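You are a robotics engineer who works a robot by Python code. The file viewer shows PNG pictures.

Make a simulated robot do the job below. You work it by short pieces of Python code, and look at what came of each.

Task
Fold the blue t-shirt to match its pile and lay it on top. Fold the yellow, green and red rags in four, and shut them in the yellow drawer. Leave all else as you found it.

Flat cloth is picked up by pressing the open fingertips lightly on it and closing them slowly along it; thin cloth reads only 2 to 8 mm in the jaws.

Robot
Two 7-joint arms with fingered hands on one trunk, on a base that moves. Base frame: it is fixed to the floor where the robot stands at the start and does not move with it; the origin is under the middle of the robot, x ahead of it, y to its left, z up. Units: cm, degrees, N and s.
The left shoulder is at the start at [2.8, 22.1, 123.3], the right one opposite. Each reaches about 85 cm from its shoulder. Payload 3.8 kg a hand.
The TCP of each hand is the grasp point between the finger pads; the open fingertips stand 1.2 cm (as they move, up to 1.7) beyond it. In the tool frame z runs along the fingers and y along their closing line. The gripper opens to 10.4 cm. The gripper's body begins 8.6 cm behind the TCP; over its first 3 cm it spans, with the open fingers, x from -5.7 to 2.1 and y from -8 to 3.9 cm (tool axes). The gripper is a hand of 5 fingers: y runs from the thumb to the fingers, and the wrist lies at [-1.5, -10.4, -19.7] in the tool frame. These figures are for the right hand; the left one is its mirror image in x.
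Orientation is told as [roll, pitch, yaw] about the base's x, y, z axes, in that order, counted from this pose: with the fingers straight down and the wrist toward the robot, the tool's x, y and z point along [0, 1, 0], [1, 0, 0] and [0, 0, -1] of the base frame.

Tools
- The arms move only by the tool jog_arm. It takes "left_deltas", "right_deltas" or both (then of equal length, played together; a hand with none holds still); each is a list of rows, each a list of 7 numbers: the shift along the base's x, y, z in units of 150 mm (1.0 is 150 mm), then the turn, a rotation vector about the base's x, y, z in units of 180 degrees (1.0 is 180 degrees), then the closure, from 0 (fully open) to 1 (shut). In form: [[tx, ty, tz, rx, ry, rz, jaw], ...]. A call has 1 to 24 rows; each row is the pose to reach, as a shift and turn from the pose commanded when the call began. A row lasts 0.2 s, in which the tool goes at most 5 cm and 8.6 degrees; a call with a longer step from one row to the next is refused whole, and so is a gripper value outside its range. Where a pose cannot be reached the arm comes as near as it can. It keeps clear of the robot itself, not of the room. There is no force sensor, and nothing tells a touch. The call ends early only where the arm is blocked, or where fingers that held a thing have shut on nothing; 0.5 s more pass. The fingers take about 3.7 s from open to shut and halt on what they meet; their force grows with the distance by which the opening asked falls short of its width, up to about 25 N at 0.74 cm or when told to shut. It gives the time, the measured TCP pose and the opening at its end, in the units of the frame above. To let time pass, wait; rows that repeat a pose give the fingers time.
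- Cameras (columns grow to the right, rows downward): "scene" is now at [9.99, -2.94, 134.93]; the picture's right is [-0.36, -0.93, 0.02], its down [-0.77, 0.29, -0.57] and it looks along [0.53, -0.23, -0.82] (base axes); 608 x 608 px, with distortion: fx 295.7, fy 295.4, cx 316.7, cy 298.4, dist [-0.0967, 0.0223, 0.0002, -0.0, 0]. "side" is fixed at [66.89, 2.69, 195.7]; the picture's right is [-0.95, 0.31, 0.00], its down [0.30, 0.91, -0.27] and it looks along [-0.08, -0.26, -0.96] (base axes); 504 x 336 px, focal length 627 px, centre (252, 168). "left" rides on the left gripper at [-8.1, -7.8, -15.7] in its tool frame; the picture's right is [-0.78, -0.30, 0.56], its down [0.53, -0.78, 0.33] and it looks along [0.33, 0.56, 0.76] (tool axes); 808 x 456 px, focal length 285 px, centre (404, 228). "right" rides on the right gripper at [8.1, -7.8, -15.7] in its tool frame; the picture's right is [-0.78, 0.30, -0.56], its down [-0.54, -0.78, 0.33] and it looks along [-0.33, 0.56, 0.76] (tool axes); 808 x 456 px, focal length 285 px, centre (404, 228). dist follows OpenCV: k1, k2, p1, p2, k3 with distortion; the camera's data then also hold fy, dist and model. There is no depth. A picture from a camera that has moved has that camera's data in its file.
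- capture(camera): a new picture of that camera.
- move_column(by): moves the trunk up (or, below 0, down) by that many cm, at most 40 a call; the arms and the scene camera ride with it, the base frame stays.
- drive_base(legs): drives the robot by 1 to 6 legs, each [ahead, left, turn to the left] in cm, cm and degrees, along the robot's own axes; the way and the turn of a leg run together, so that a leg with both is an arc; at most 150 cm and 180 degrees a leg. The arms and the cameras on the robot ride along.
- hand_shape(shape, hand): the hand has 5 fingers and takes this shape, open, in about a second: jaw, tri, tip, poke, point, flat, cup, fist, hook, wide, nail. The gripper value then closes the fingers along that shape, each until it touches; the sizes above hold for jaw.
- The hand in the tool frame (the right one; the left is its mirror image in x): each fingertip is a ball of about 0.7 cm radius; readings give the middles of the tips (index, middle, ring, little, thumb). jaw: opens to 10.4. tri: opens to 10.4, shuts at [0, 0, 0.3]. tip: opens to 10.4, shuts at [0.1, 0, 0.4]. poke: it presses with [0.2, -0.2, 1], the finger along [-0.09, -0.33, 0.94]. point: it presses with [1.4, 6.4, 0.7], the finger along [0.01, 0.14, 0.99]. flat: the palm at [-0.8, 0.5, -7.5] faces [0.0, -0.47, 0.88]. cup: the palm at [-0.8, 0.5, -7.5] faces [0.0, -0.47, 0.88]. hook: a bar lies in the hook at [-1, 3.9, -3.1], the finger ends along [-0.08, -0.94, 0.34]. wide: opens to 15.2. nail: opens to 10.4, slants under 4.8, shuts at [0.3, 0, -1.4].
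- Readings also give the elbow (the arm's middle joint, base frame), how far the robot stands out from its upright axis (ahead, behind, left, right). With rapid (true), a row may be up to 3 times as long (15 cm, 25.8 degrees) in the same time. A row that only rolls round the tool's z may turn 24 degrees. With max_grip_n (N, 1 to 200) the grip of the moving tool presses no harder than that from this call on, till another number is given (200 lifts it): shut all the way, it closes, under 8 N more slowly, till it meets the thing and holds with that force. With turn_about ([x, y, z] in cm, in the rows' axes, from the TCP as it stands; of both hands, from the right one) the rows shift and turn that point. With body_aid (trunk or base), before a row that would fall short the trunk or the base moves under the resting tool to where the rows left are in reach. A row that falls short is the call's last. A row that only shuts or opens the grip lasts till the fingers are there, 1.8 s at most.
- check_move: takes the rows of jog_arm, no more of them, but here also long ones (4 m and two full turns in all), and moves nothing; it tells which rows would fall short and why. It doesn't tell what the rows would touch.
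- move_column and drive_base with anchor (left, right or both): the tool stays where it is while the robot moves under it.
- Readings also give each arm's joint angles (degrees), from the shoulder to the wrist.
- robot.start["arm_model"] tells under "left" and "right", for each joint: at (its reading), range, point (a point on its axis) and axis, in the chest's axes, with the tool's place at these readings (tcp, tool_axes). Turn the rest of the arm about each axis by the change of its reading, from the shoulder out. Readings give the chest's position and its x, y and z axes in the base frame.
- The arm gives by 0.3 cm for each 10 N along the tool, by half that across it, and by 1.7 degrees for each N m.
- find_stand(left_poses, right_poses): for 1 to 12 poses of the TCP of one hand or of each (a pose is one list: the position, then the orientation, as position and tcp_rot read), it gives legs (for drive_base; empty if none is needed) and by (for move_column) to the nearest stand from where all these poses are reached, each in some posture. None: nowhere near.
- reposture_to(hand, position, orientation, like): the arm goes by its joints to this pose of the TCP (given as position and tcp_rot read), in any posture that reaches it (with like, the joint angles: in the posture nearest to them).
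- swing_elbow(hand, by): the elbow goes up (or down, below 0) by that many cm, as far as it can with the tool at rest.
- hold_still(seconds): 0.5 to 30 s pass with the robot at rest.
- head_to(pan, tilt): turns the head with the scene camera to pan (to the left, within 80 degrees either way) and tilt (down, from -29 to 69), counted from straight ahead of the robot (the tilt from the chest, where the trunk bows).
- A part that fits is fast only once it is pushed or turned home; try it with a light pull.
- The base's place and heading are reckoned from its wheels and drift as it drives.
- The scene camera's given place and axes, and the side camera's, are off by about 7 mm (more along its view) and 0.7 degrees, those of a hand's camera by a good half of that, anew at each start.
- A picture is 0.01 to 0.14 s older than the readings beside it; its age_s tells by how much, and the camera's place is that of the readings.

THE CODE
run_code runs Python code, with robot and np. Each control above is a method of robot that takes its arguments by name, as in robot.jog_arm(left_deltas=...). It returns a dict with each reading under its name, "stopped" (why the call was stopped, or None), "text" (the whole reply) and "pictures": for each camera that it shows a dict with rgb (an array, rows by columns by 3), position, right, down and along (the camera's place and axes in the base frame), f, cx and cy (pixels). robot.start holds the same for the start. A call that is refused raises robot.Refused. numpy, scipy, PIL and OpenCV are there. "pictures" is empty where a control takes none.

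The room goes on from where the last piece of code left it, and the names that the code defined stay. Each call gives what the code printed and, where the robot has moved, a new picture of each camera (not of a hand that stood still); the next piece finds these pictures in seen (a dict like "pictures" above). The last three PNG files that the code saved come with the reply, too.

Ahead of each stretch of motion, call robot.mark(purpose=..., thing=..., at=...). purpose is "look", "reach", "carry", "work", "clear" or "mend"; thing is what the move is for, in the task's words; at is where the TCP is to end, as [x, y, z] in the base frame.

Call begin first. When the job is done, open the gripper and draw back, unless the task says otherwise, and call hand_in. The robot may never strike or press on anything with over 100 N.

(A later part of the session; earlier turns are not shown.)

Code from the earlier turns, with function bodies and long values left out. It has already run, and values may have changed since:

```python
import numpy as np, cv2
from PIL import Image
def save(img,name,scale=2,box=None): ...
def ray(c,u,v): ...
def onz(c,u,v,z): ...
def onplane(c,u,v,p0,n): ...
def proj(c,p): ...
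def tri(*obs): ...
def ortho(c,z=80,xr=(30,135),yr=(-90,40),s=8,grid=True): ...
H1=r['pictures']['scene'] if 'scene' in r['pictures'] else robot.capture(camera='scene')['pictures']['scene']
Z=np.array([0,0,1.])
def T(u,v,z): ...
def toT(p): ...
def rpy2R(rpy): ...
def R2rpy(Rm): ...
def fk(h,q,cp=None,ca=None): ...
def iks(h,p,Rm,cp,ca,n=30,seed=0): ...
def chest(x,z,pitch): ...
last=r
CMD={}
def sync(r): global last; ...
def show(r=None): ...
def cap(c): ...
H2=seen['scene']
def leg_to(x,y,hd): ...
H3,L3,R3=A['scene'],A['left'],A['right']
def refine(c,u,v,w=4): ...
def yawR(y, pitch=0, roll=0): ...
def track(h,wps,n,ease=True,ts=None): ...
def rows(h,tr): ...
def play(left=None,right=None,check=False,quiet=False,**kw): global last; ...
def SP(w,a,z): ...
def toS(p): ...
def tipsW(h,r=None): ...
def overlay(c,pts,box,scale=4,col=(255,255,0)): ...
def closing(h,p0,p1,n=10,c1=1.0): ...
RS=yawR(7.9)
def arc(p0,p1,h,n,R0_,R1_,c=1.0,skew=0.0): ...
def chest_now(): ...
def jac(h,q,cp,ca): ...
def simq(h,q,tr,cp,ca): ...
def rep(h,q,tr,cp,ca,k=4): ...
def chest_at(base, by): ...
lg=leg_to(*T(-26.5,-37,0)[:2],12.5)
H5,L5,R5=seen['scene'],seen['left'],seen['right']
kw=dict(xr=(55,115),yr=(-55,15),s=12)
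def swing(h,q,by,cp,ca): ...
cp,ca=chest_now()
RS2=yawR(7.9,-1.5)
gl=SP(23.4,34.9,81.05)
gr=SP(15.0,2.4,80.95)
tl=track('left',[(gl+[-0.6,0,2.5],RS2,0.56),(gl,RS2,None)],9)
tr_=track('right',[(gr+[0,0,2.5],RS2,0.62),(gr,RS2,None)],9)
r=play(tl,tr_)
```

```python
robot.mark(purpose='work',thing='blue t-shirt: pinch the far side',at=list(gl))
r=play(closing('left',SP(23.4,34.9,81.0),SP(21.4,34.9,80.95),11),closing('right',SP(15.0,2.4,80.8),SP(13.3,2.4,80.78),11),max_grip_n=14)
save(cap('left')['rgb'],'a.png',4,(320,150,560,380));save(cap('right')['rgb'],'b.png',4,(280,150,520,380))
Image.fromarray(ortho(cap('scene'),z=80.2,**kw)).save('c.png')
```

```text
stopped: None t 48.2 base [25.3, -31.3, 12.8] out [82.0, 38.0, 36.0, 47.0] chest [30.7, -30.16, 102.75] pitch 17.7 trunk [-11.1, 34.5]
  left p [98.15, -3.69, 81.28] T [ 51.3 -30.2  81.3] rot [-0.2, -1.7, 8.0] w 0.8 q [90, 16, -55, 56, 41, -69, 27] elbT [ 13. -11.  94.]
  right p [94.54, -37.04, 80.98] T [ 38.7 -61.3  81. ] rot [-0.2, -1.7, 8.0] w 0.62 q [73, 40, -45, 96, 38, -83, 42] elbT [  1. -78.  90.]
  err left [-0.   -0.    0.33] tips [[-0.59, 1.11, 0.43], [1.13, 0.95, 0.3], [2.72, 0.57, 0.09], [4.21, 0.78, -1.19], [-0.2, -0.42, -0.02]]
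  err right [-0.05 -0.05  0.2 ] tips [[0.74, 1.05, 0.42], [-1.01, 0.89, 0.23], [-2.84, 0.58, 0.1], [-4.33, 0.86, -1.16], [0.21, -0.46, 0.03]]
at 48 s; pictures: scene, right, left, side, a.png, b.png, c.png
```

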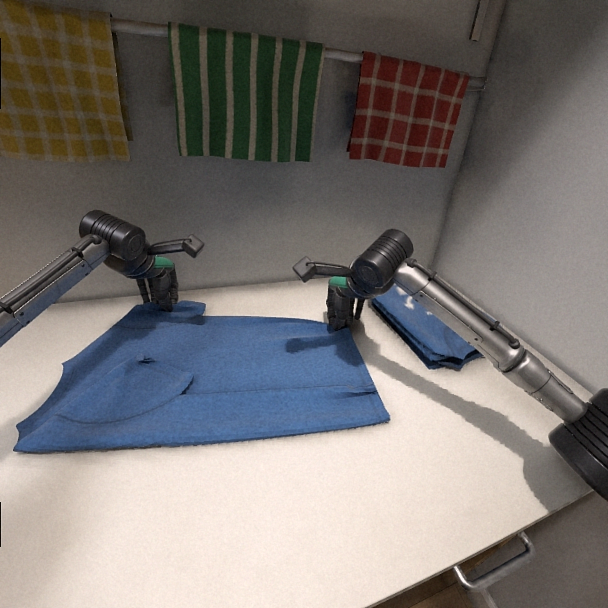

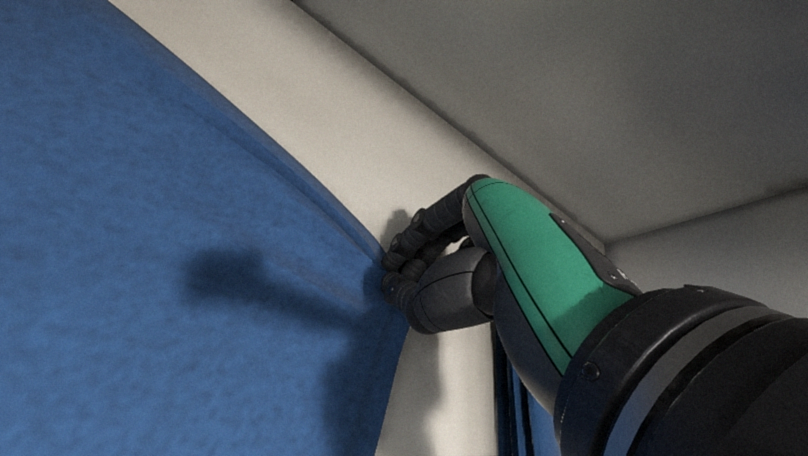

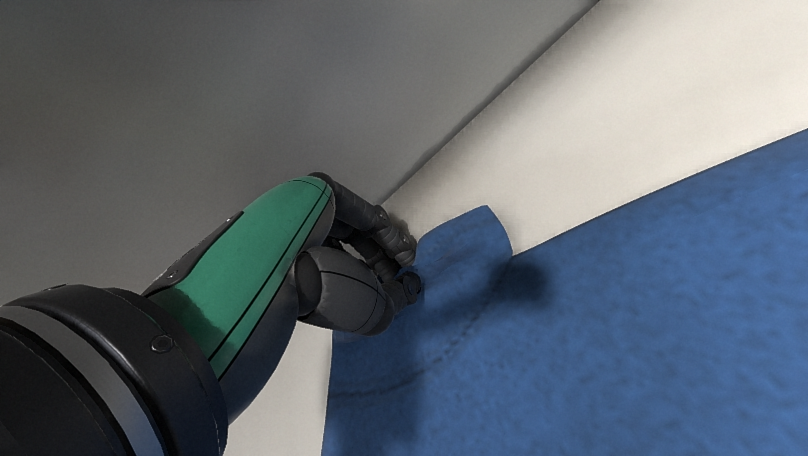

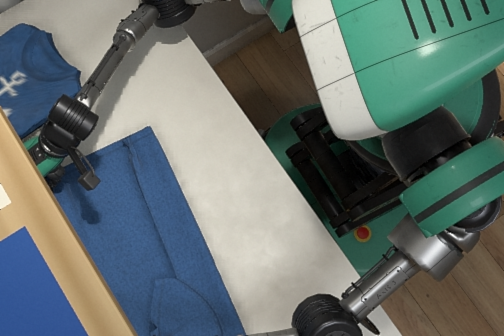

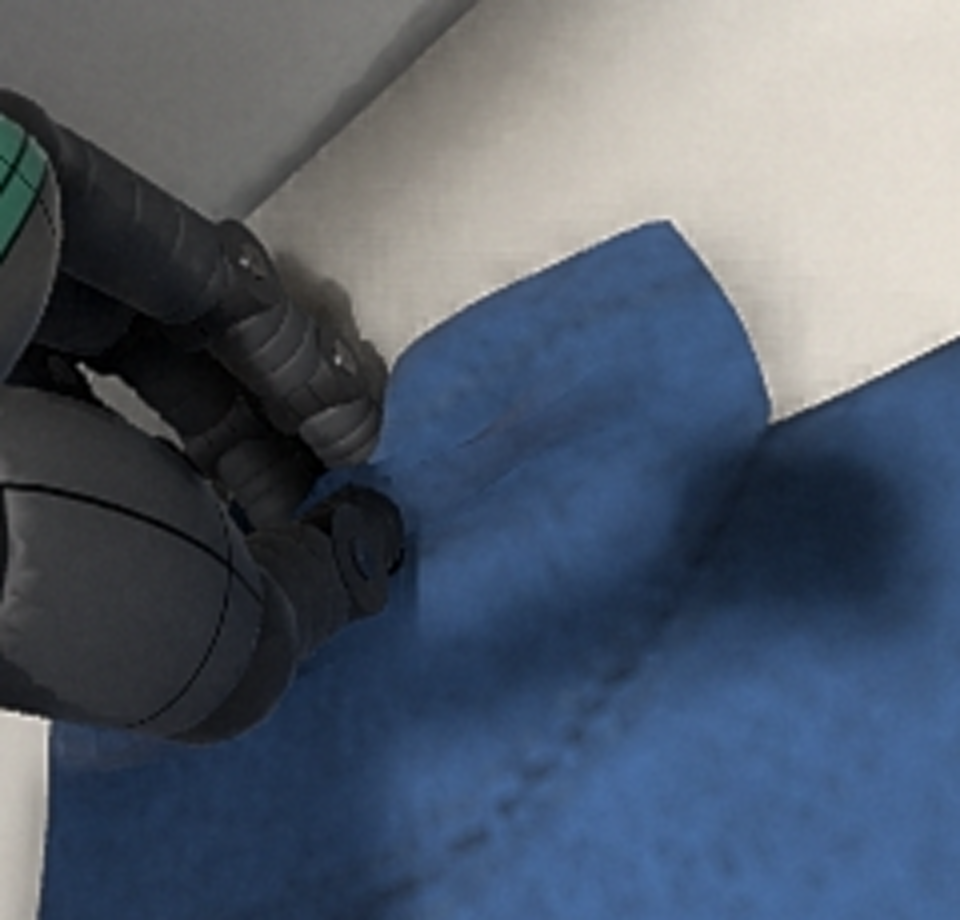

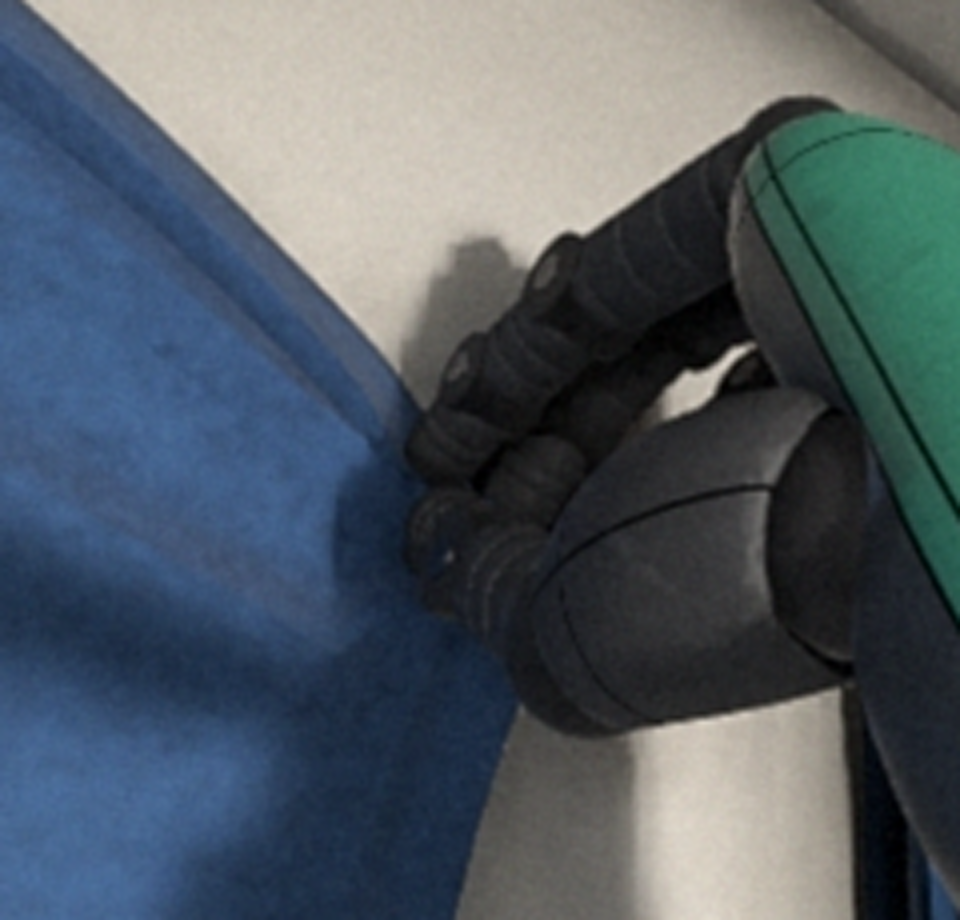

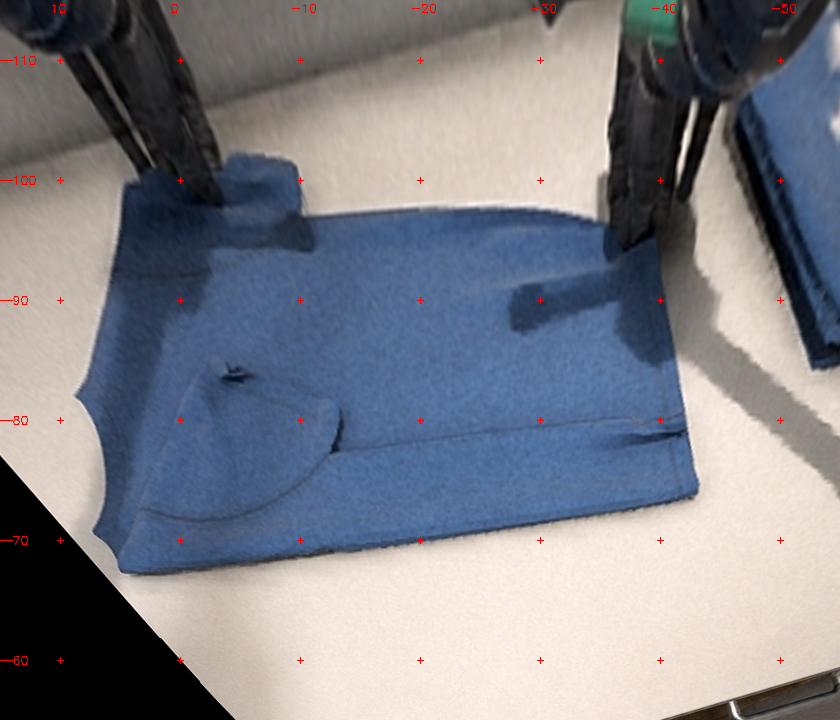

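```python
sa=np.radians(7.8); SW=np.array([np.cos(sa),np.sin(sa),0]); SA=np.array([-np.sin(sa),np.cos(sa),0]); Hm=np.array([83.4,-41.2,0]); RS=yawR(7.8)
pl=SP(-0.4,35.3,83.6); pr=SP(7.0,2.5,82.7)
tl=arc(CMD['left'][0],pl,7.3,16,CMD['left'][1],RS); tr_=arc(CMD['right'][0],pr,4.0,16,CMD['right'][1],RS)
cp,ca=chest_now(); rep('left',last['left_joint angles'],tl,cp,ca,8); rep('right',last['right_joint angles'],tr_,cp,ca,8)
play(tl,tr_,check=True)
robot.mark(purpose='work',thing='blue t-shirt: fold the far side in',at=list(pl))
r=play(tl,tr_)
Image.fromarray(ortho(cap('scene'),z=80.8,**kw)).save('a.png')
```

```text
left 0 [90, 17, -55, 57, 42, -70, 27] elbT [ 12. -11.  95.] wrT [ 40. -27. 101.] res 0.0
   left 8 [87, 32, -50, 95, 46, -91, 40] elbT [10. -3. 94.] wrT [ 29. -25. 109.] res 0.0
   left 15 [75, 43, -50, 116, 45, -91, 49] elbT [ 5.  2. 91.] wrT [ 21. -24. 103.] res 0.0
   right 0 [73, 40, -45, 96, 38, -83, 42] elbT [  1. -78.  90.] wrT [ 28. -61. 101.] res 0.0
   right 8 [76, 42, -43, 102, 42, -91, 43] elbT [  1. -79.  91.] wrT [ 25. -61. 105.] res 0.0
   right 15 [71, 45, -43, 106, 41, -89, 46] elbT [ -0. -80.  90.] wrT [ 24. -61. 102.] res 0.0
every row is in reach
left fingertips at the last pose, as now bent (base frame): [[79.3, -6.7, 83.2], [78.9, -5.1, 83.3], [78.3, -3.4, 83.5], [78.3, -1.9, 84.8], [77.8, -6.5, 83.6]]
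right fingertips at the last pose, as now bent (base frame): [[90.8, -37.0, 82.3], [91.0, -38.8, 82.4], [90.9, -40.5, 82.6], [91.3, -42.0, 83.9], [89.5, -37.7, 82.7]]
stopped: None t 52.1 base [25.3, -31.3, 12.8] out [67.0, 38.0, 48.0, 49.0] chest [30.78, -30.15, 102.83] pitch 17.7 trunk [-11.1, 34.5]
  left p [78.17, -6.3, 83.6] T [ 31.3 -27.3  83.6] rot [0.1, 0.1, 7.6] w 0.64 q [74, 43, -49, 116, 44, -92, 49] elbT [ 5.  2. 90.]
  right p [90.02, -37.78, 82.64] T [ 34.2 -60.8  82.6] rot [0.0, 0.0, 8.0] w 0.36 q [71, 45, -44, 107, 42, -89, 46] elbT [ -0. -80.  90.]
  err left [-0.04 -0.02  0.  ] tips [[-0.59, 1.11, 0.43], [1.1, 0.76, 0.28], [2.85, 0.49, 0.07], [4.32, 0.71, -1.21], [0.04, -0.38, 0.11]]
  err right [ 0.02 -0.01 -0.06] tips [[0.6, 0.96, 0.37], [-1.03, 0.78, 0.33], [-2.79, 0.26, 0.14], [-4.28, 0.52, -1.2], [0.11, -0.35, 0.14]]
at 52 s; pictures: scene, right, left, side, a.png
```

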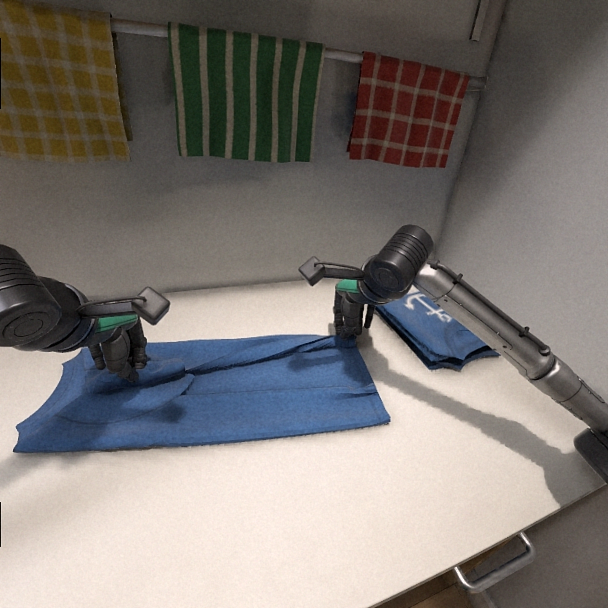

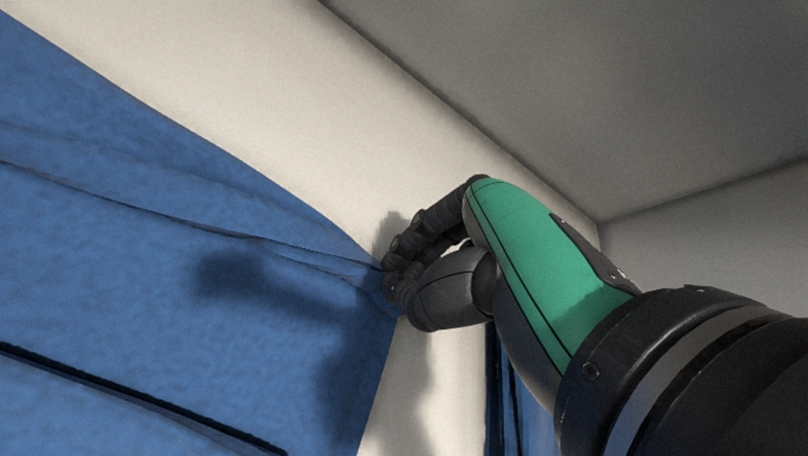

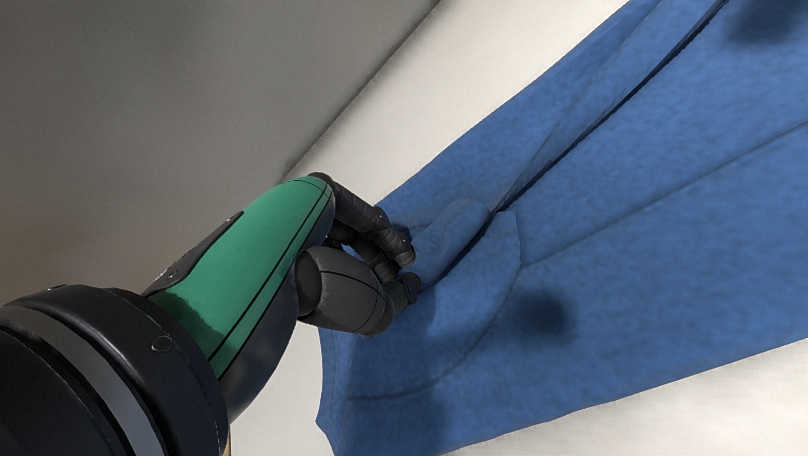

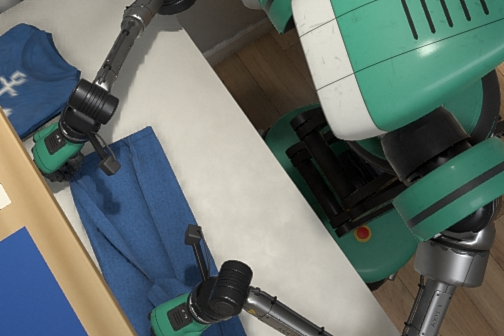

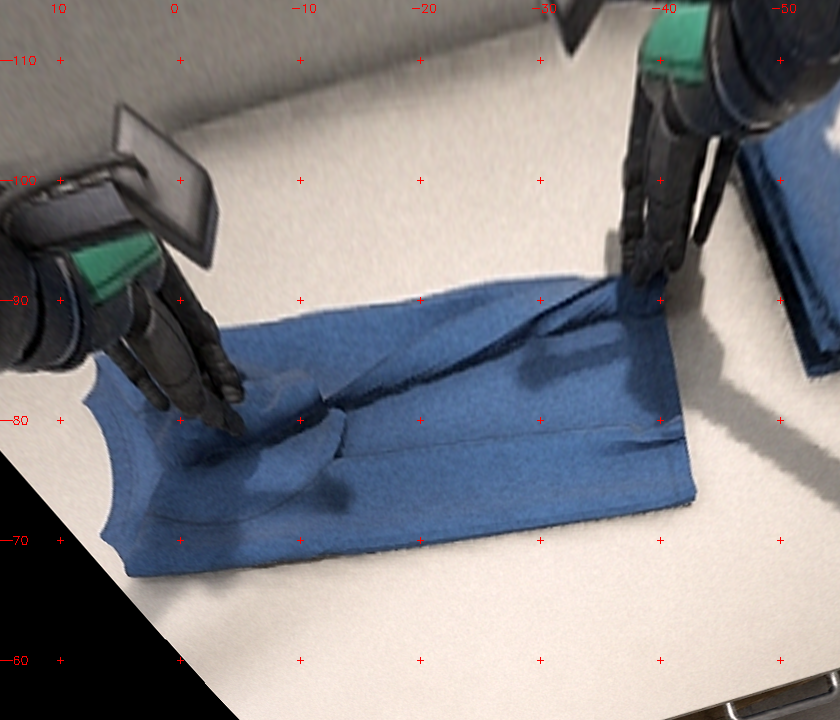

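```python
robot.mark(purpose='clear',thing='blue t-shirt: let the far side go',at=list(SP(-8,35.3,89)))
tl=track('left',[(SP(-0.4,35.3,83.6),RS,0.87),(SP(-1.0,35.3,83.4),RS,0.73),(SP(-6.0,35.3,83.2),RS,0.62),(SP(-7.5,35.3,88),RS,0.58)],16,ts=[3,6,12,16],ease=False)
tr_=track('right',[(SP(7.0,2.5,82.7),RS,0.88),(SP(6.3,2.5,82.5),RS,0.75),(SP(0.0,2.8,82.3),RS,0.64),(SP(-1.5,2.8,88),RS,0.6)],16,ts=[3,6,12,16],ease=False)
rep('left',last['left_joint angles'],tl,cp,ca,8); rep('right',last['right_joint angles'],tr_,cp,ca,8)
r=play(tl,tr_)
Image.fromarray(ortho(cap('scene'),z=80.8,**kw)).save('a.png')
```

```text
left 0 [74, 43, -49, 116, 44, -92, 49] elbT [ 5.  2. 90.] wrT [ 21. -24. 103.] res 0.0
   left 8 [71, 46, -48, 122, 44, -93, 52] elbT [ 4.  3. 90.] wrT [ 18. -24. 103.] res 0.0
   left 15 [74, 48, -43, 130, 51, -101, 55] elbT [ 4.  4. 92.] wrT [ 14. -23. 108.] res 0.0
   right 0 [71, 45, -44, 106, 41, -89, 46] elbT [ -0. -80.  90.] wrT [ 24. -61. 102.] res 0.0
   right 8 [68, 49, -42, 115, 42, -91, 50] elbT [ -2. -81.  90.] wrT [ 20. -60. 102.] res 0.0
   right 15 [71, 51, -38, 125, 49, -101, 54] elbT [ -2. -82.  92.] wrT [ 15. -59. 108.] res 0.0
stopped: None t 56.2 base [25.3, -31.3, 12.8] out [60.0, 38.0, 50.0, 52.0] chest [30.8, -30.13, 102.75] pitch 17.8 trunk [-11.1, 34.5]
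  left p [71.14, -7.23, 88.0] T [ 24.3 -26.2  88. ] rot [0.1, 0.1, 7.5] w 4.3 q [75, 48, -43, 130, 52, -101, 55] elbT [ 4.  4. 92.]
  right p [81.45, -38.64, 87.94] T [ 25.7 -59.3  87.9] rot [0.1, 0.0, 8.1] w 4.06 q [71, 51, -38, 125, 49, -101, 54] elbT [ -2. -82.  92.]
  err left [-0.04  0.01  0.  ] tips [[-0.57, 2.91, 0.42], [1.12, 2.93, 0.38], [2.82, 2.96, -0.01], [4.25, 3.09, -1.22], [-0.02, -2.87, 0.32]]
  err right [-0.08 -0.01 -0.06] tips [[0.67, 2.84, 0.43], [-1.14, 2.91, 0.38], [-2.81, 2.78, -0.04], [-4.36, 3.07, -1.09], [0.02, -2.91, 0.34]]
at 56 s; pictures: scene, right, left, side, a.png
```

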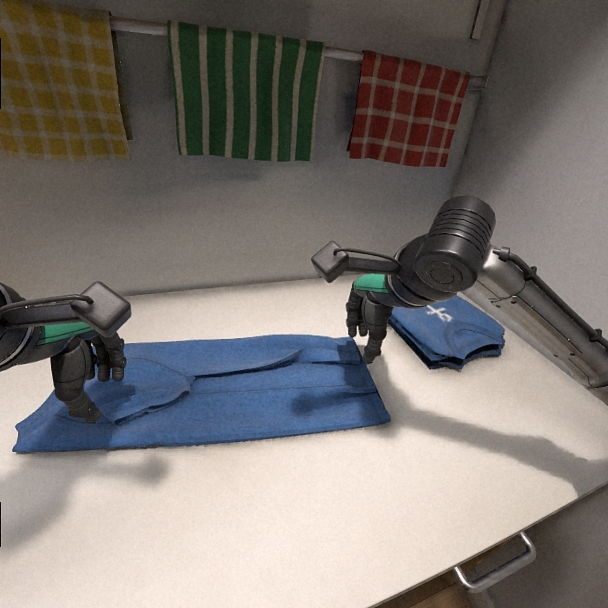

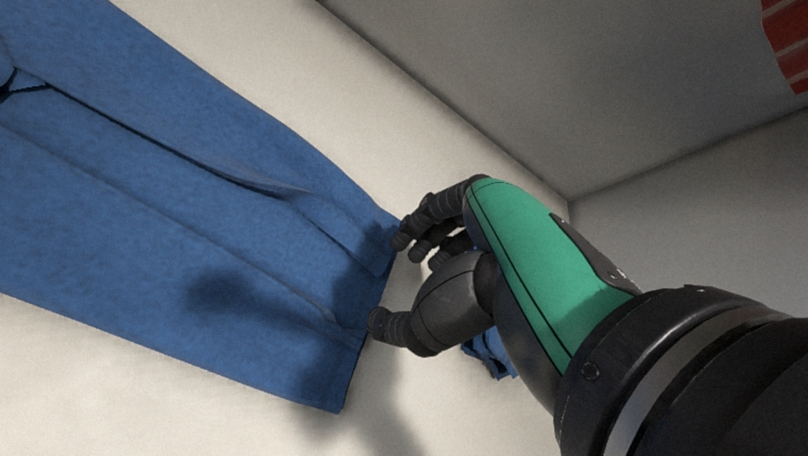

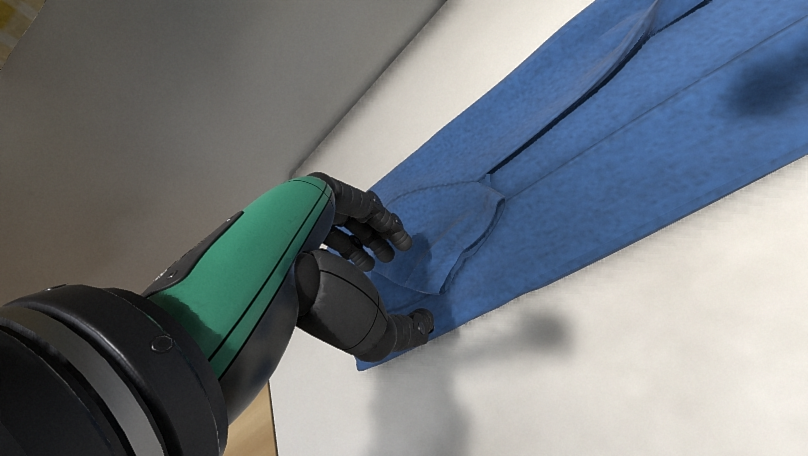

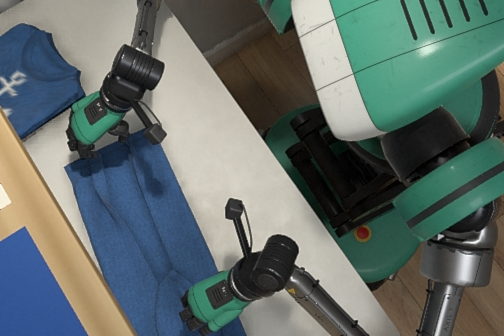

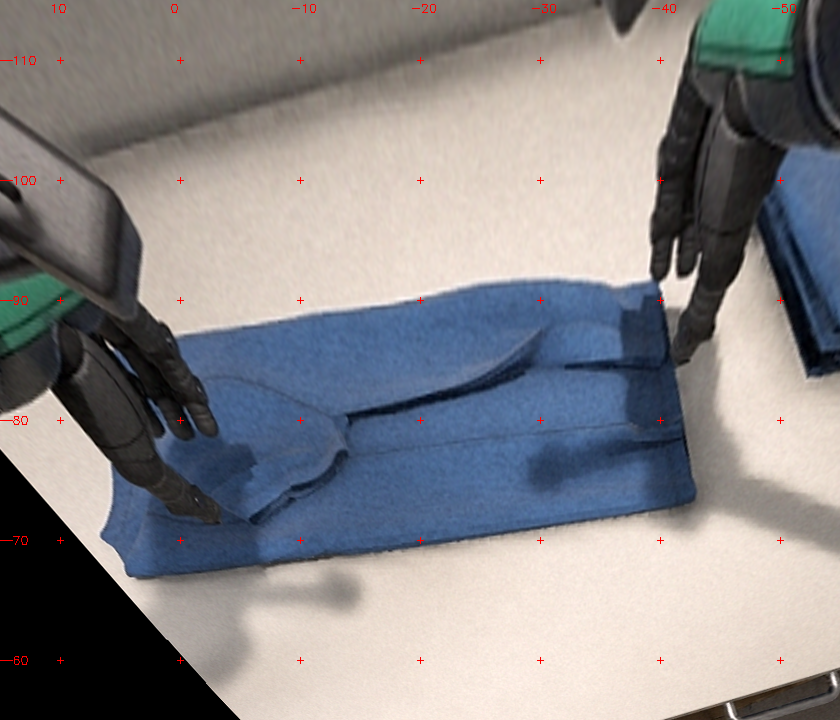

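```python
def sortho(c,z,wr=(-16,16),ar=(-8,56),s=16,F=None):
    F=F or SP
    ws=np.arange(wr[1],wr[0],-1/s); As=np.arange(ar[1],ar[0],-1/s)
    W,A_=np.meshgrid(ws,As,indexing='ij'); o=F(0,0,z); e1=F(1,0,z)-o; e2=F(0,1,z)-o
    pts=(o+W[...,None]*e1+A_[...,None]*e2).reshape(-1,3)
    uv=proj(c,pts).reshape(W.shape+(2,)).astype(np.float32); uv[(((pts-c['position'])@c['along'])<1).reshape(W.shape)]=-10
    im=cv2.remap(np.ascontiguousarray(c['rgb']),uv[...,0],uv[...,1],cv2.INTER_CUBIC)
    for w in range(int(np.ceil(wr[0]/5))*5,int(wr[1])+1,5):
        rr=int((wr[1]-w)*s); cv2.putText(im,str(w),(2,rr+4),0,0.4,(255,0,0),1)
        for a in range(int(np.ceil(ar[0]/5))*5,int(ar[1])+1,5): cv2.drawMarker(im,(int((ar[1]-a)*s),rr),(255,0,0),cv2.MARKER_CROSS,6,1)
    for a in range(int(np.ceil(ar[0]/5))*5,int(ar[1])+1,5): cv2.putText(im,str(a),(int((ar[1]-a)*s)-8,12),0,0.4,(255,0,0),1)
    return im
Image.fromarray(np.vstack([sortho(seen[c],80.7) for c in ('scene','side','right')])).save('a.png')
cp,ca=chest_now()
for name,(wl,wr) in dict(leftfar=(6,-6.5),leftnear=(-6.5,6)).items():
  for yl,yr in ((-90,90),(-70,70)):
    print(name,yl,yr)
    for h,w,y in (('left',wl,yl),('right',wr,yr)):
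        Rg=yawR(7.8+y); g=SP(w,2.5,81.7)
        rep(h,last[h+'_joint angles'],track(h,[(g+Z*5,Rg,None),(g,Rg,None)],12)+arc(g,SP(w,45,84),18,12,Rg,Rg),cp,ca,6)
```

```text
leftfar -90 90
   left 0 [78, 42, -47, 126, 50, -100, 52] elbT [ 6.  1. 92.] wrT [ 15. -26. 108.] res 0.0
   left 6 [93, -2, -57, 67, 65, -76, -5] elbT [ 13. -20.  96.] wrT [ 29. -46. 107.] res 0.0
   left 12 [111, -21, -89, 18, 123, -73, -60] elbT [ 10. -30. 103.] wrT [ 36. -50. 105.] res 0.0
   left 18 [124, 20, -84, 48, 127, -91, -60] elbT [ 12. -10. 110.] wrT [ 40. -24. 120.] res 0.0
   left 23 [109, 38, -87, 53, 125, -87, -80] elbT [ 10.  -1. 102.] wrT [ 42.  -8. 104.] res 0.0
   right 0 [70, 53, -37, 126, 52, -98, 50] elbT [ -3. -83.  92.] wrT [ 15. -60. 108.] res 0.0
   right 6 [60, 62, -26, 121, 88, -81, -9] elbT [ -8. -85.  92.] wrT [ 16. -68. 107.] res 0.0
   right 12 [63, 54, -29, 111, 98, -90, -40] elbT [ -5. -83.  90.] wrT [ 21. -69. 105.] res 0.0
   right 18 [100, 11, -48, 85, 88, -94, -14] elbT [ 11. -64. 100.] wrT [ 25. -42. 120.] res 0.0
   right 23 [92, -9, -64, 66, 74, -73, -19] elbT [ 10. -54.  95.] wrT [ 27. -27. 104.] res 0.0
leftfar -70 70
   left 0 [78, 41, -47, 126, 49, -101, 54] elbT [ 7.  1. 92.] wrT [ 15. -26. 108.] res 0.0
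   left 6 [93, -2, -59, 71, 57, -77, 10] elbT [ 13. -20.  96.] wrT [ 27. -47. 107.] res 0.0
   left 12 [95, -11, -56, 48, 70, -73, -25] elbT [ 12. -25.  97.] wrT [ 33. -49. 105.] res 0.0
   left 18 [102, 18, -40, 65, 83, -99, -32] elbT [ 13. -10. 101.] wrT [ 36. -23. 120.] res 0.0
   left 23 [81, 36, -36, 69, 85, -92, -53] elbT [ 8. -1. 93.] wrT [ 38.  -8. 104.] res 0.0
   right 0 [70, 53, -37, 126, 51, -98, 51] elbT [ -3. -83.  92.] wrT [ 15. -60. 108.] res 0.0
   right 6 [60, 64, -26, 126, 81, -79, 6] elbT [ -8. -86.  93.] wrT [ 14. -67. 107.] res 0.0
   right 12 [58, 60, -27, 119, 91, -81, -20] elbT [ -8. -85.  91.] wrT [ 17. -68. 105.] res 0.0
   right 18 [100, 13, -50, 94, 77, -92, 8] elbT [ 10. -66. 100.] wrT [ 21. -42. 120.] res 0.0
   right 23 [91, -6, -67, 75, 61, -72, 8] elbT [ 10. -55.  95.] wrT [ 23. -27. 104.] res 0.0
leftnear -90 90
   left 0 [77, 43, -46, 129, 51, -101, 54] elbT [ 6.  2. 92.] wrT [ 14. -26. 108.] res 0.0
   left 6 [87, 7, -60, 97, 61, -83, 14] elbT [ 12. -16.  93.] wrT [ 19. -45. 107.] res 0.0
   left 12 [87, 0, -59, 80, 77, -81, -24] elbT [ 12. -20.  92.] wrT [ 24. -48. 105.] res 0.0
   left 18 [93, 28, -35, 92, 99, -107, -30] elbT [11. -5. 97.] wrT [ 28. -22. 120.] res 0.0
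   left 23 [65, 49, -27, 95, 98, -101, -58] elbT [ 2.  5. 90.] wrT [ 30.  -7. 104.] res 0.0
   right 0 [71, 52, -37, 123, 51, -97, 48] elbT [ -3. -82.  92.] wrT [ 16. -60. 108.] res 0.0
   right 6 [75, 46, -35, 94, 81, -85, -21] elbT [ -0. -81.  92.] wrT [ 27. -70. 107.] res 0.0
   right 12 [80, 37, -38, 75, 90, -96, -55] elbT [  4. -77.  92.] wrT [ 33. -70. 105.] res 0.0
   right 18 [111, -2, -47, 41, 84, -93, -42] elbT [ 11. -58. 105.] wrT [ 37. -44. 120.] res 0.0
   right 23 [111, -19, -104, 15, 137, -63, -55] elbT [  9. -49. 102.] wrT [ 39. -35. 103.] res 5.8
leftnear -70 70
   left 0 [77, 42, -47, 129, 50, -102, 55] elbT [ 6.  1. 92.] wrT [ 14. -26. 108.] res 0.0
   left 6 [87, 6, -61, 100, 54, -86, 28] elbT [ 12. -17.  93.] wrT [ 16. -46. 107.] res 0.0
   left 12 [86, 3, -62, 90, 65, -78, 1] elbT [ 12. -18.  92.] wrT [ 20. -47. 105.] res 0.0
   left 18 [90, 31, -34, 101, 91, -102, -12] elbT [10. -3. 96.] wrT [ 24. -21. 120.] res 0.0
   left 23 [58, 54, -22, 105, 93, -90, -40] elbT [-1.  7. 90.] wrT [ 26.  -6. 104.] res 0.0
   right 0 [71, 52, -38, 123, 51, -98, 49] elbT [ -2. -82.  92.] wrT [ 16. -60. 108.] res 0.0
   right 6 [74, 48, -35, 100, 75, -83, -7] elbT [ -1. -81.  92.] wrT [ 25. -68. 107.] res 0.0
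   right 12 [75, 42, -36, 87, 84, -86, -34] elbT [  1. -79.  91.] wrT [ 30. -70. 105.] res 0.0
   right 18 [106, 3, -48, 58, 75, -88, -16] elbT [ 11. -61. 103.] wrT [ 33. -44. 120.] res 0.0
   right 23 [110, -21, -90, 24, 106, -57, -25] elbT [  9. -48. 103.] wrT [ 35. -29. 104.] res 0.2
at 56 s; pictures: a.png
```

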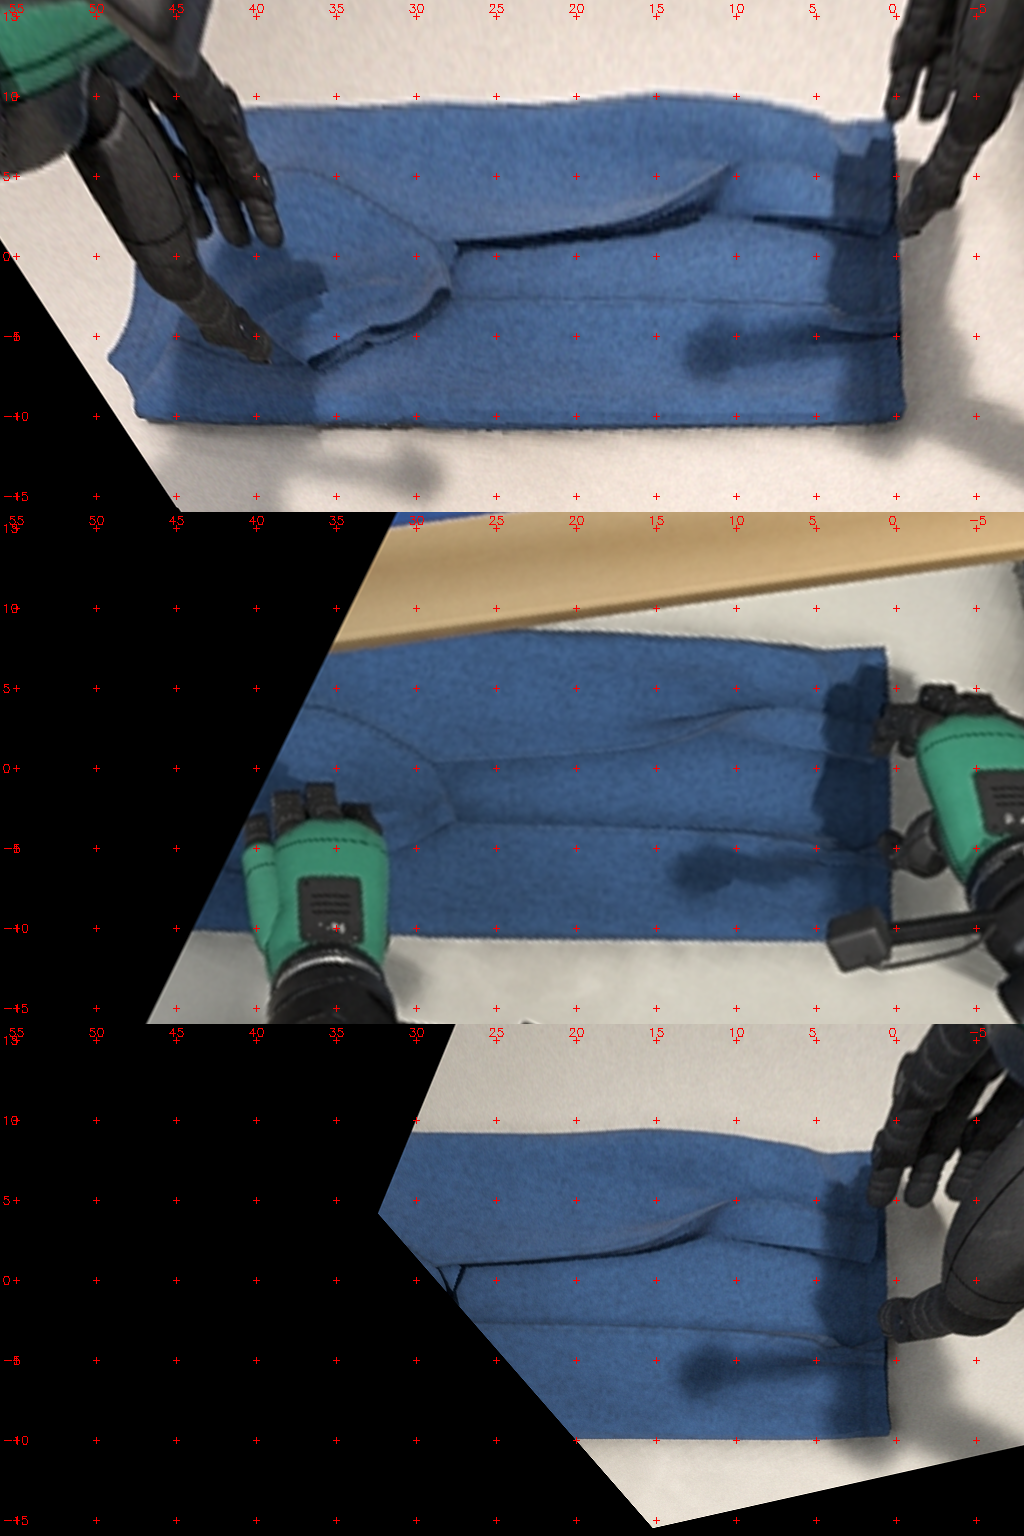

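```python
RL=yawR(7.8-76,1.5); RR=yawR(7.8+84,-4)
gl=SP(4.6,3.0,83.6); gr=SP(-7.2,3.0,83.6)
tl=track('left',[(SP(0,20,90),yawR(7.8-35),0.56),(SP(4.6,4.5,87),RL,0.55),(gl,RL,0.55)],18,ts=[8,15,18])
tr_=track('right',[(SP(-6,1.5,88.5),yawR(7.8+55,-2),0.57),(SP(-7.2,3,86.5),RR,0.55),(gr,RR,0.55)],18,ts=[8,14,18])
rep('left',last['left_joint angles'],tl,cp,ca,6); rep('right',last['right_joint angles'],tr_,cp,ca,6)
play(tl,tr_,check=True)
```

```text
left 0 [76, 46, -44, 129, 52, -100, 53] elbT [ 5.  3. 92.] wrT [ 15. -24. 108.] res 0.0
   left 6 [85, 27, -51, 108, 56, -91, 31] elbT [11. -6. 93.] wrT [ 21. -32. 110.] res 0.0
   left 12 [95, -5, -56, 60, 70, -78, -18] elbT [ 13. -22.  97.] wrT [ 31. -47. 108.] res 0.0
   left 17 [94, -12, -57, 48, 72, -75, -30] elbT [ 11. -25.  96.] wrT [ 32. -50. 104.] res 0.0
   right 0 [70, 53, -36, 126, 51, -98, 51] elbT [ -3. -83.  92.] wrT [ 15. -60. 108.] res 0.0
   right 6 [58, 66, -23, 126, 82, -78, 7] elbT [ -9. -86.  94.] wrT [ 14. -68. 108.] res 0.0
   right 12 [58, 59, -24, 115, 101, -84, -35] elbT [ -7. -85.  91.] wrT [ 19. -70. 106.] res 0.0
   right 17 [54, 59, -24, 115, 99, -82, -38] elbT [ -8. -85.  90.] wrT [ 19. -70. 103.] res 0.0
every row is in reach
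left fingertips at the last pose, as now bent (base frame): [[88.0, -40.5, 83.2], [89.6, -39.9, 83.1], [91.1, -39.2, 83.5], [92.6, -38.9, 84.7], [86.4, -34.9, 83.4]]
right fingertips at the last pose, as now bent (base frame): [[75.1, -36.5, 83.4], [76.8, -36.4, 83.4], [78.5, -36.4, 83.8], [80.0, -36.2, 85.0], [75.9, -42.1, 83.1]]
at 56 s; pictures: scene, side
```

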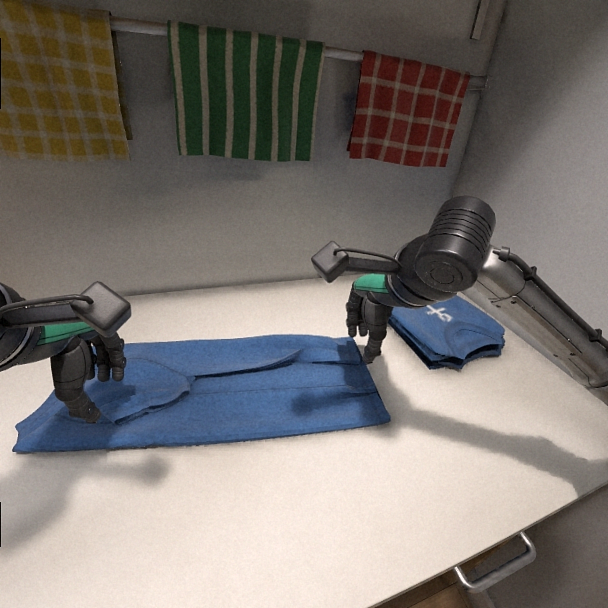

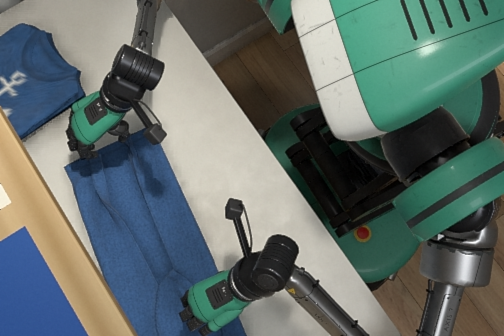

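```python
RL=yawR(7.8-79,1.5)
tl=track('left',[(SP(0,20,90),yawR(7.8-36),0.56),(SP(4.5,4.5,87),RL,0.55),(gl,RL,0.55)],18,ts=[8,15,18])
robot.mark(purpose='reach',thing='blue t-shirt, hem corners',at=list(gl))
r=play(tl,tr_)
def landing(h,z,box,name):
    c=cap(h); t=tipsW(h); t2=t.copy(); t2[:,2]=z
    Image.fromarray(overlay(c,list(t[[0,1,4]])+list(t2[[0,1,4]]),box)).save(name); return c
a=landing('left',80.8,(320,150,560,380),'a.png'); b=landing('right',80.8,(280,150,520,380),'b.png')
Image.fromarray(np.hstack([sortho(c,80.6,ar=(-8,20),s=20) for c in (a,b)])).save('c.png')
print([toS(p).round(1) for p in tipsW('left')],[toS(p).round(1) for p in tipsW('right')])
```

```text
stopped: None t 61.1 base [25.3, -31.3, 12.8] out [66.0, 38.0, 33.0, 55.0] chest [30.79, -30.14, 102.78] pitch 17.8 trunk [-11.1, 34.5]
  left p [87.5, -37.56, 83.62] T [ 31.8 -59.9  83.6] rot [0.0, 1.7, -71.1] w 4.62 q [101, -10, -70, 45, 89, -70, -33] elbT [ 12. -25.  99.]
  right p [75.81, -39.28, 83.59] T [ 20.1 -58.4  83.6] rot [0.1, -3.8, 91.8] w 4.56 q [54, 60, -25, 115, 100, -82, -38] elbT [ -8. -85.  90.]
  err left [-0.05  0.04  0.02] tips [[-0.63, 3.01, 0.37], [1.08, 3.07, 0.35], [2.77, 3.1, -0.01], [4.28, 3.27, -1.16], [0.08, -3.13, 0.26]]
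  err right [-0.05 -0.08 -0.01] tips [[0.6, 3.01, 0.41], [-1.14, 3.04, 0.45], [-2.77, 3.11, 0.04], [-4.3, 3.25, -1.21], [0.03, -3.13, 0.31]]
[array([ 4.5, -0. , 83.2]), array([ 6.2,  0.3, 83.2]), array([ 7.9,  0.5, 83.5]), array([ 9.4,  0.6, 84.7]), array([ 4. ,  6.1, 83.5])] [array([-7.5,  6. , 83.4]), array([-5.8,  5.9, 83.3]), array([-4.2,  5.7, 83.8]), array([-2.7,  5.6, 85. ]), array([-7.6, -0.2, 83.1])]
at 61 s; pictures: scene, right, left, side, a.png, b.png, c.png
```

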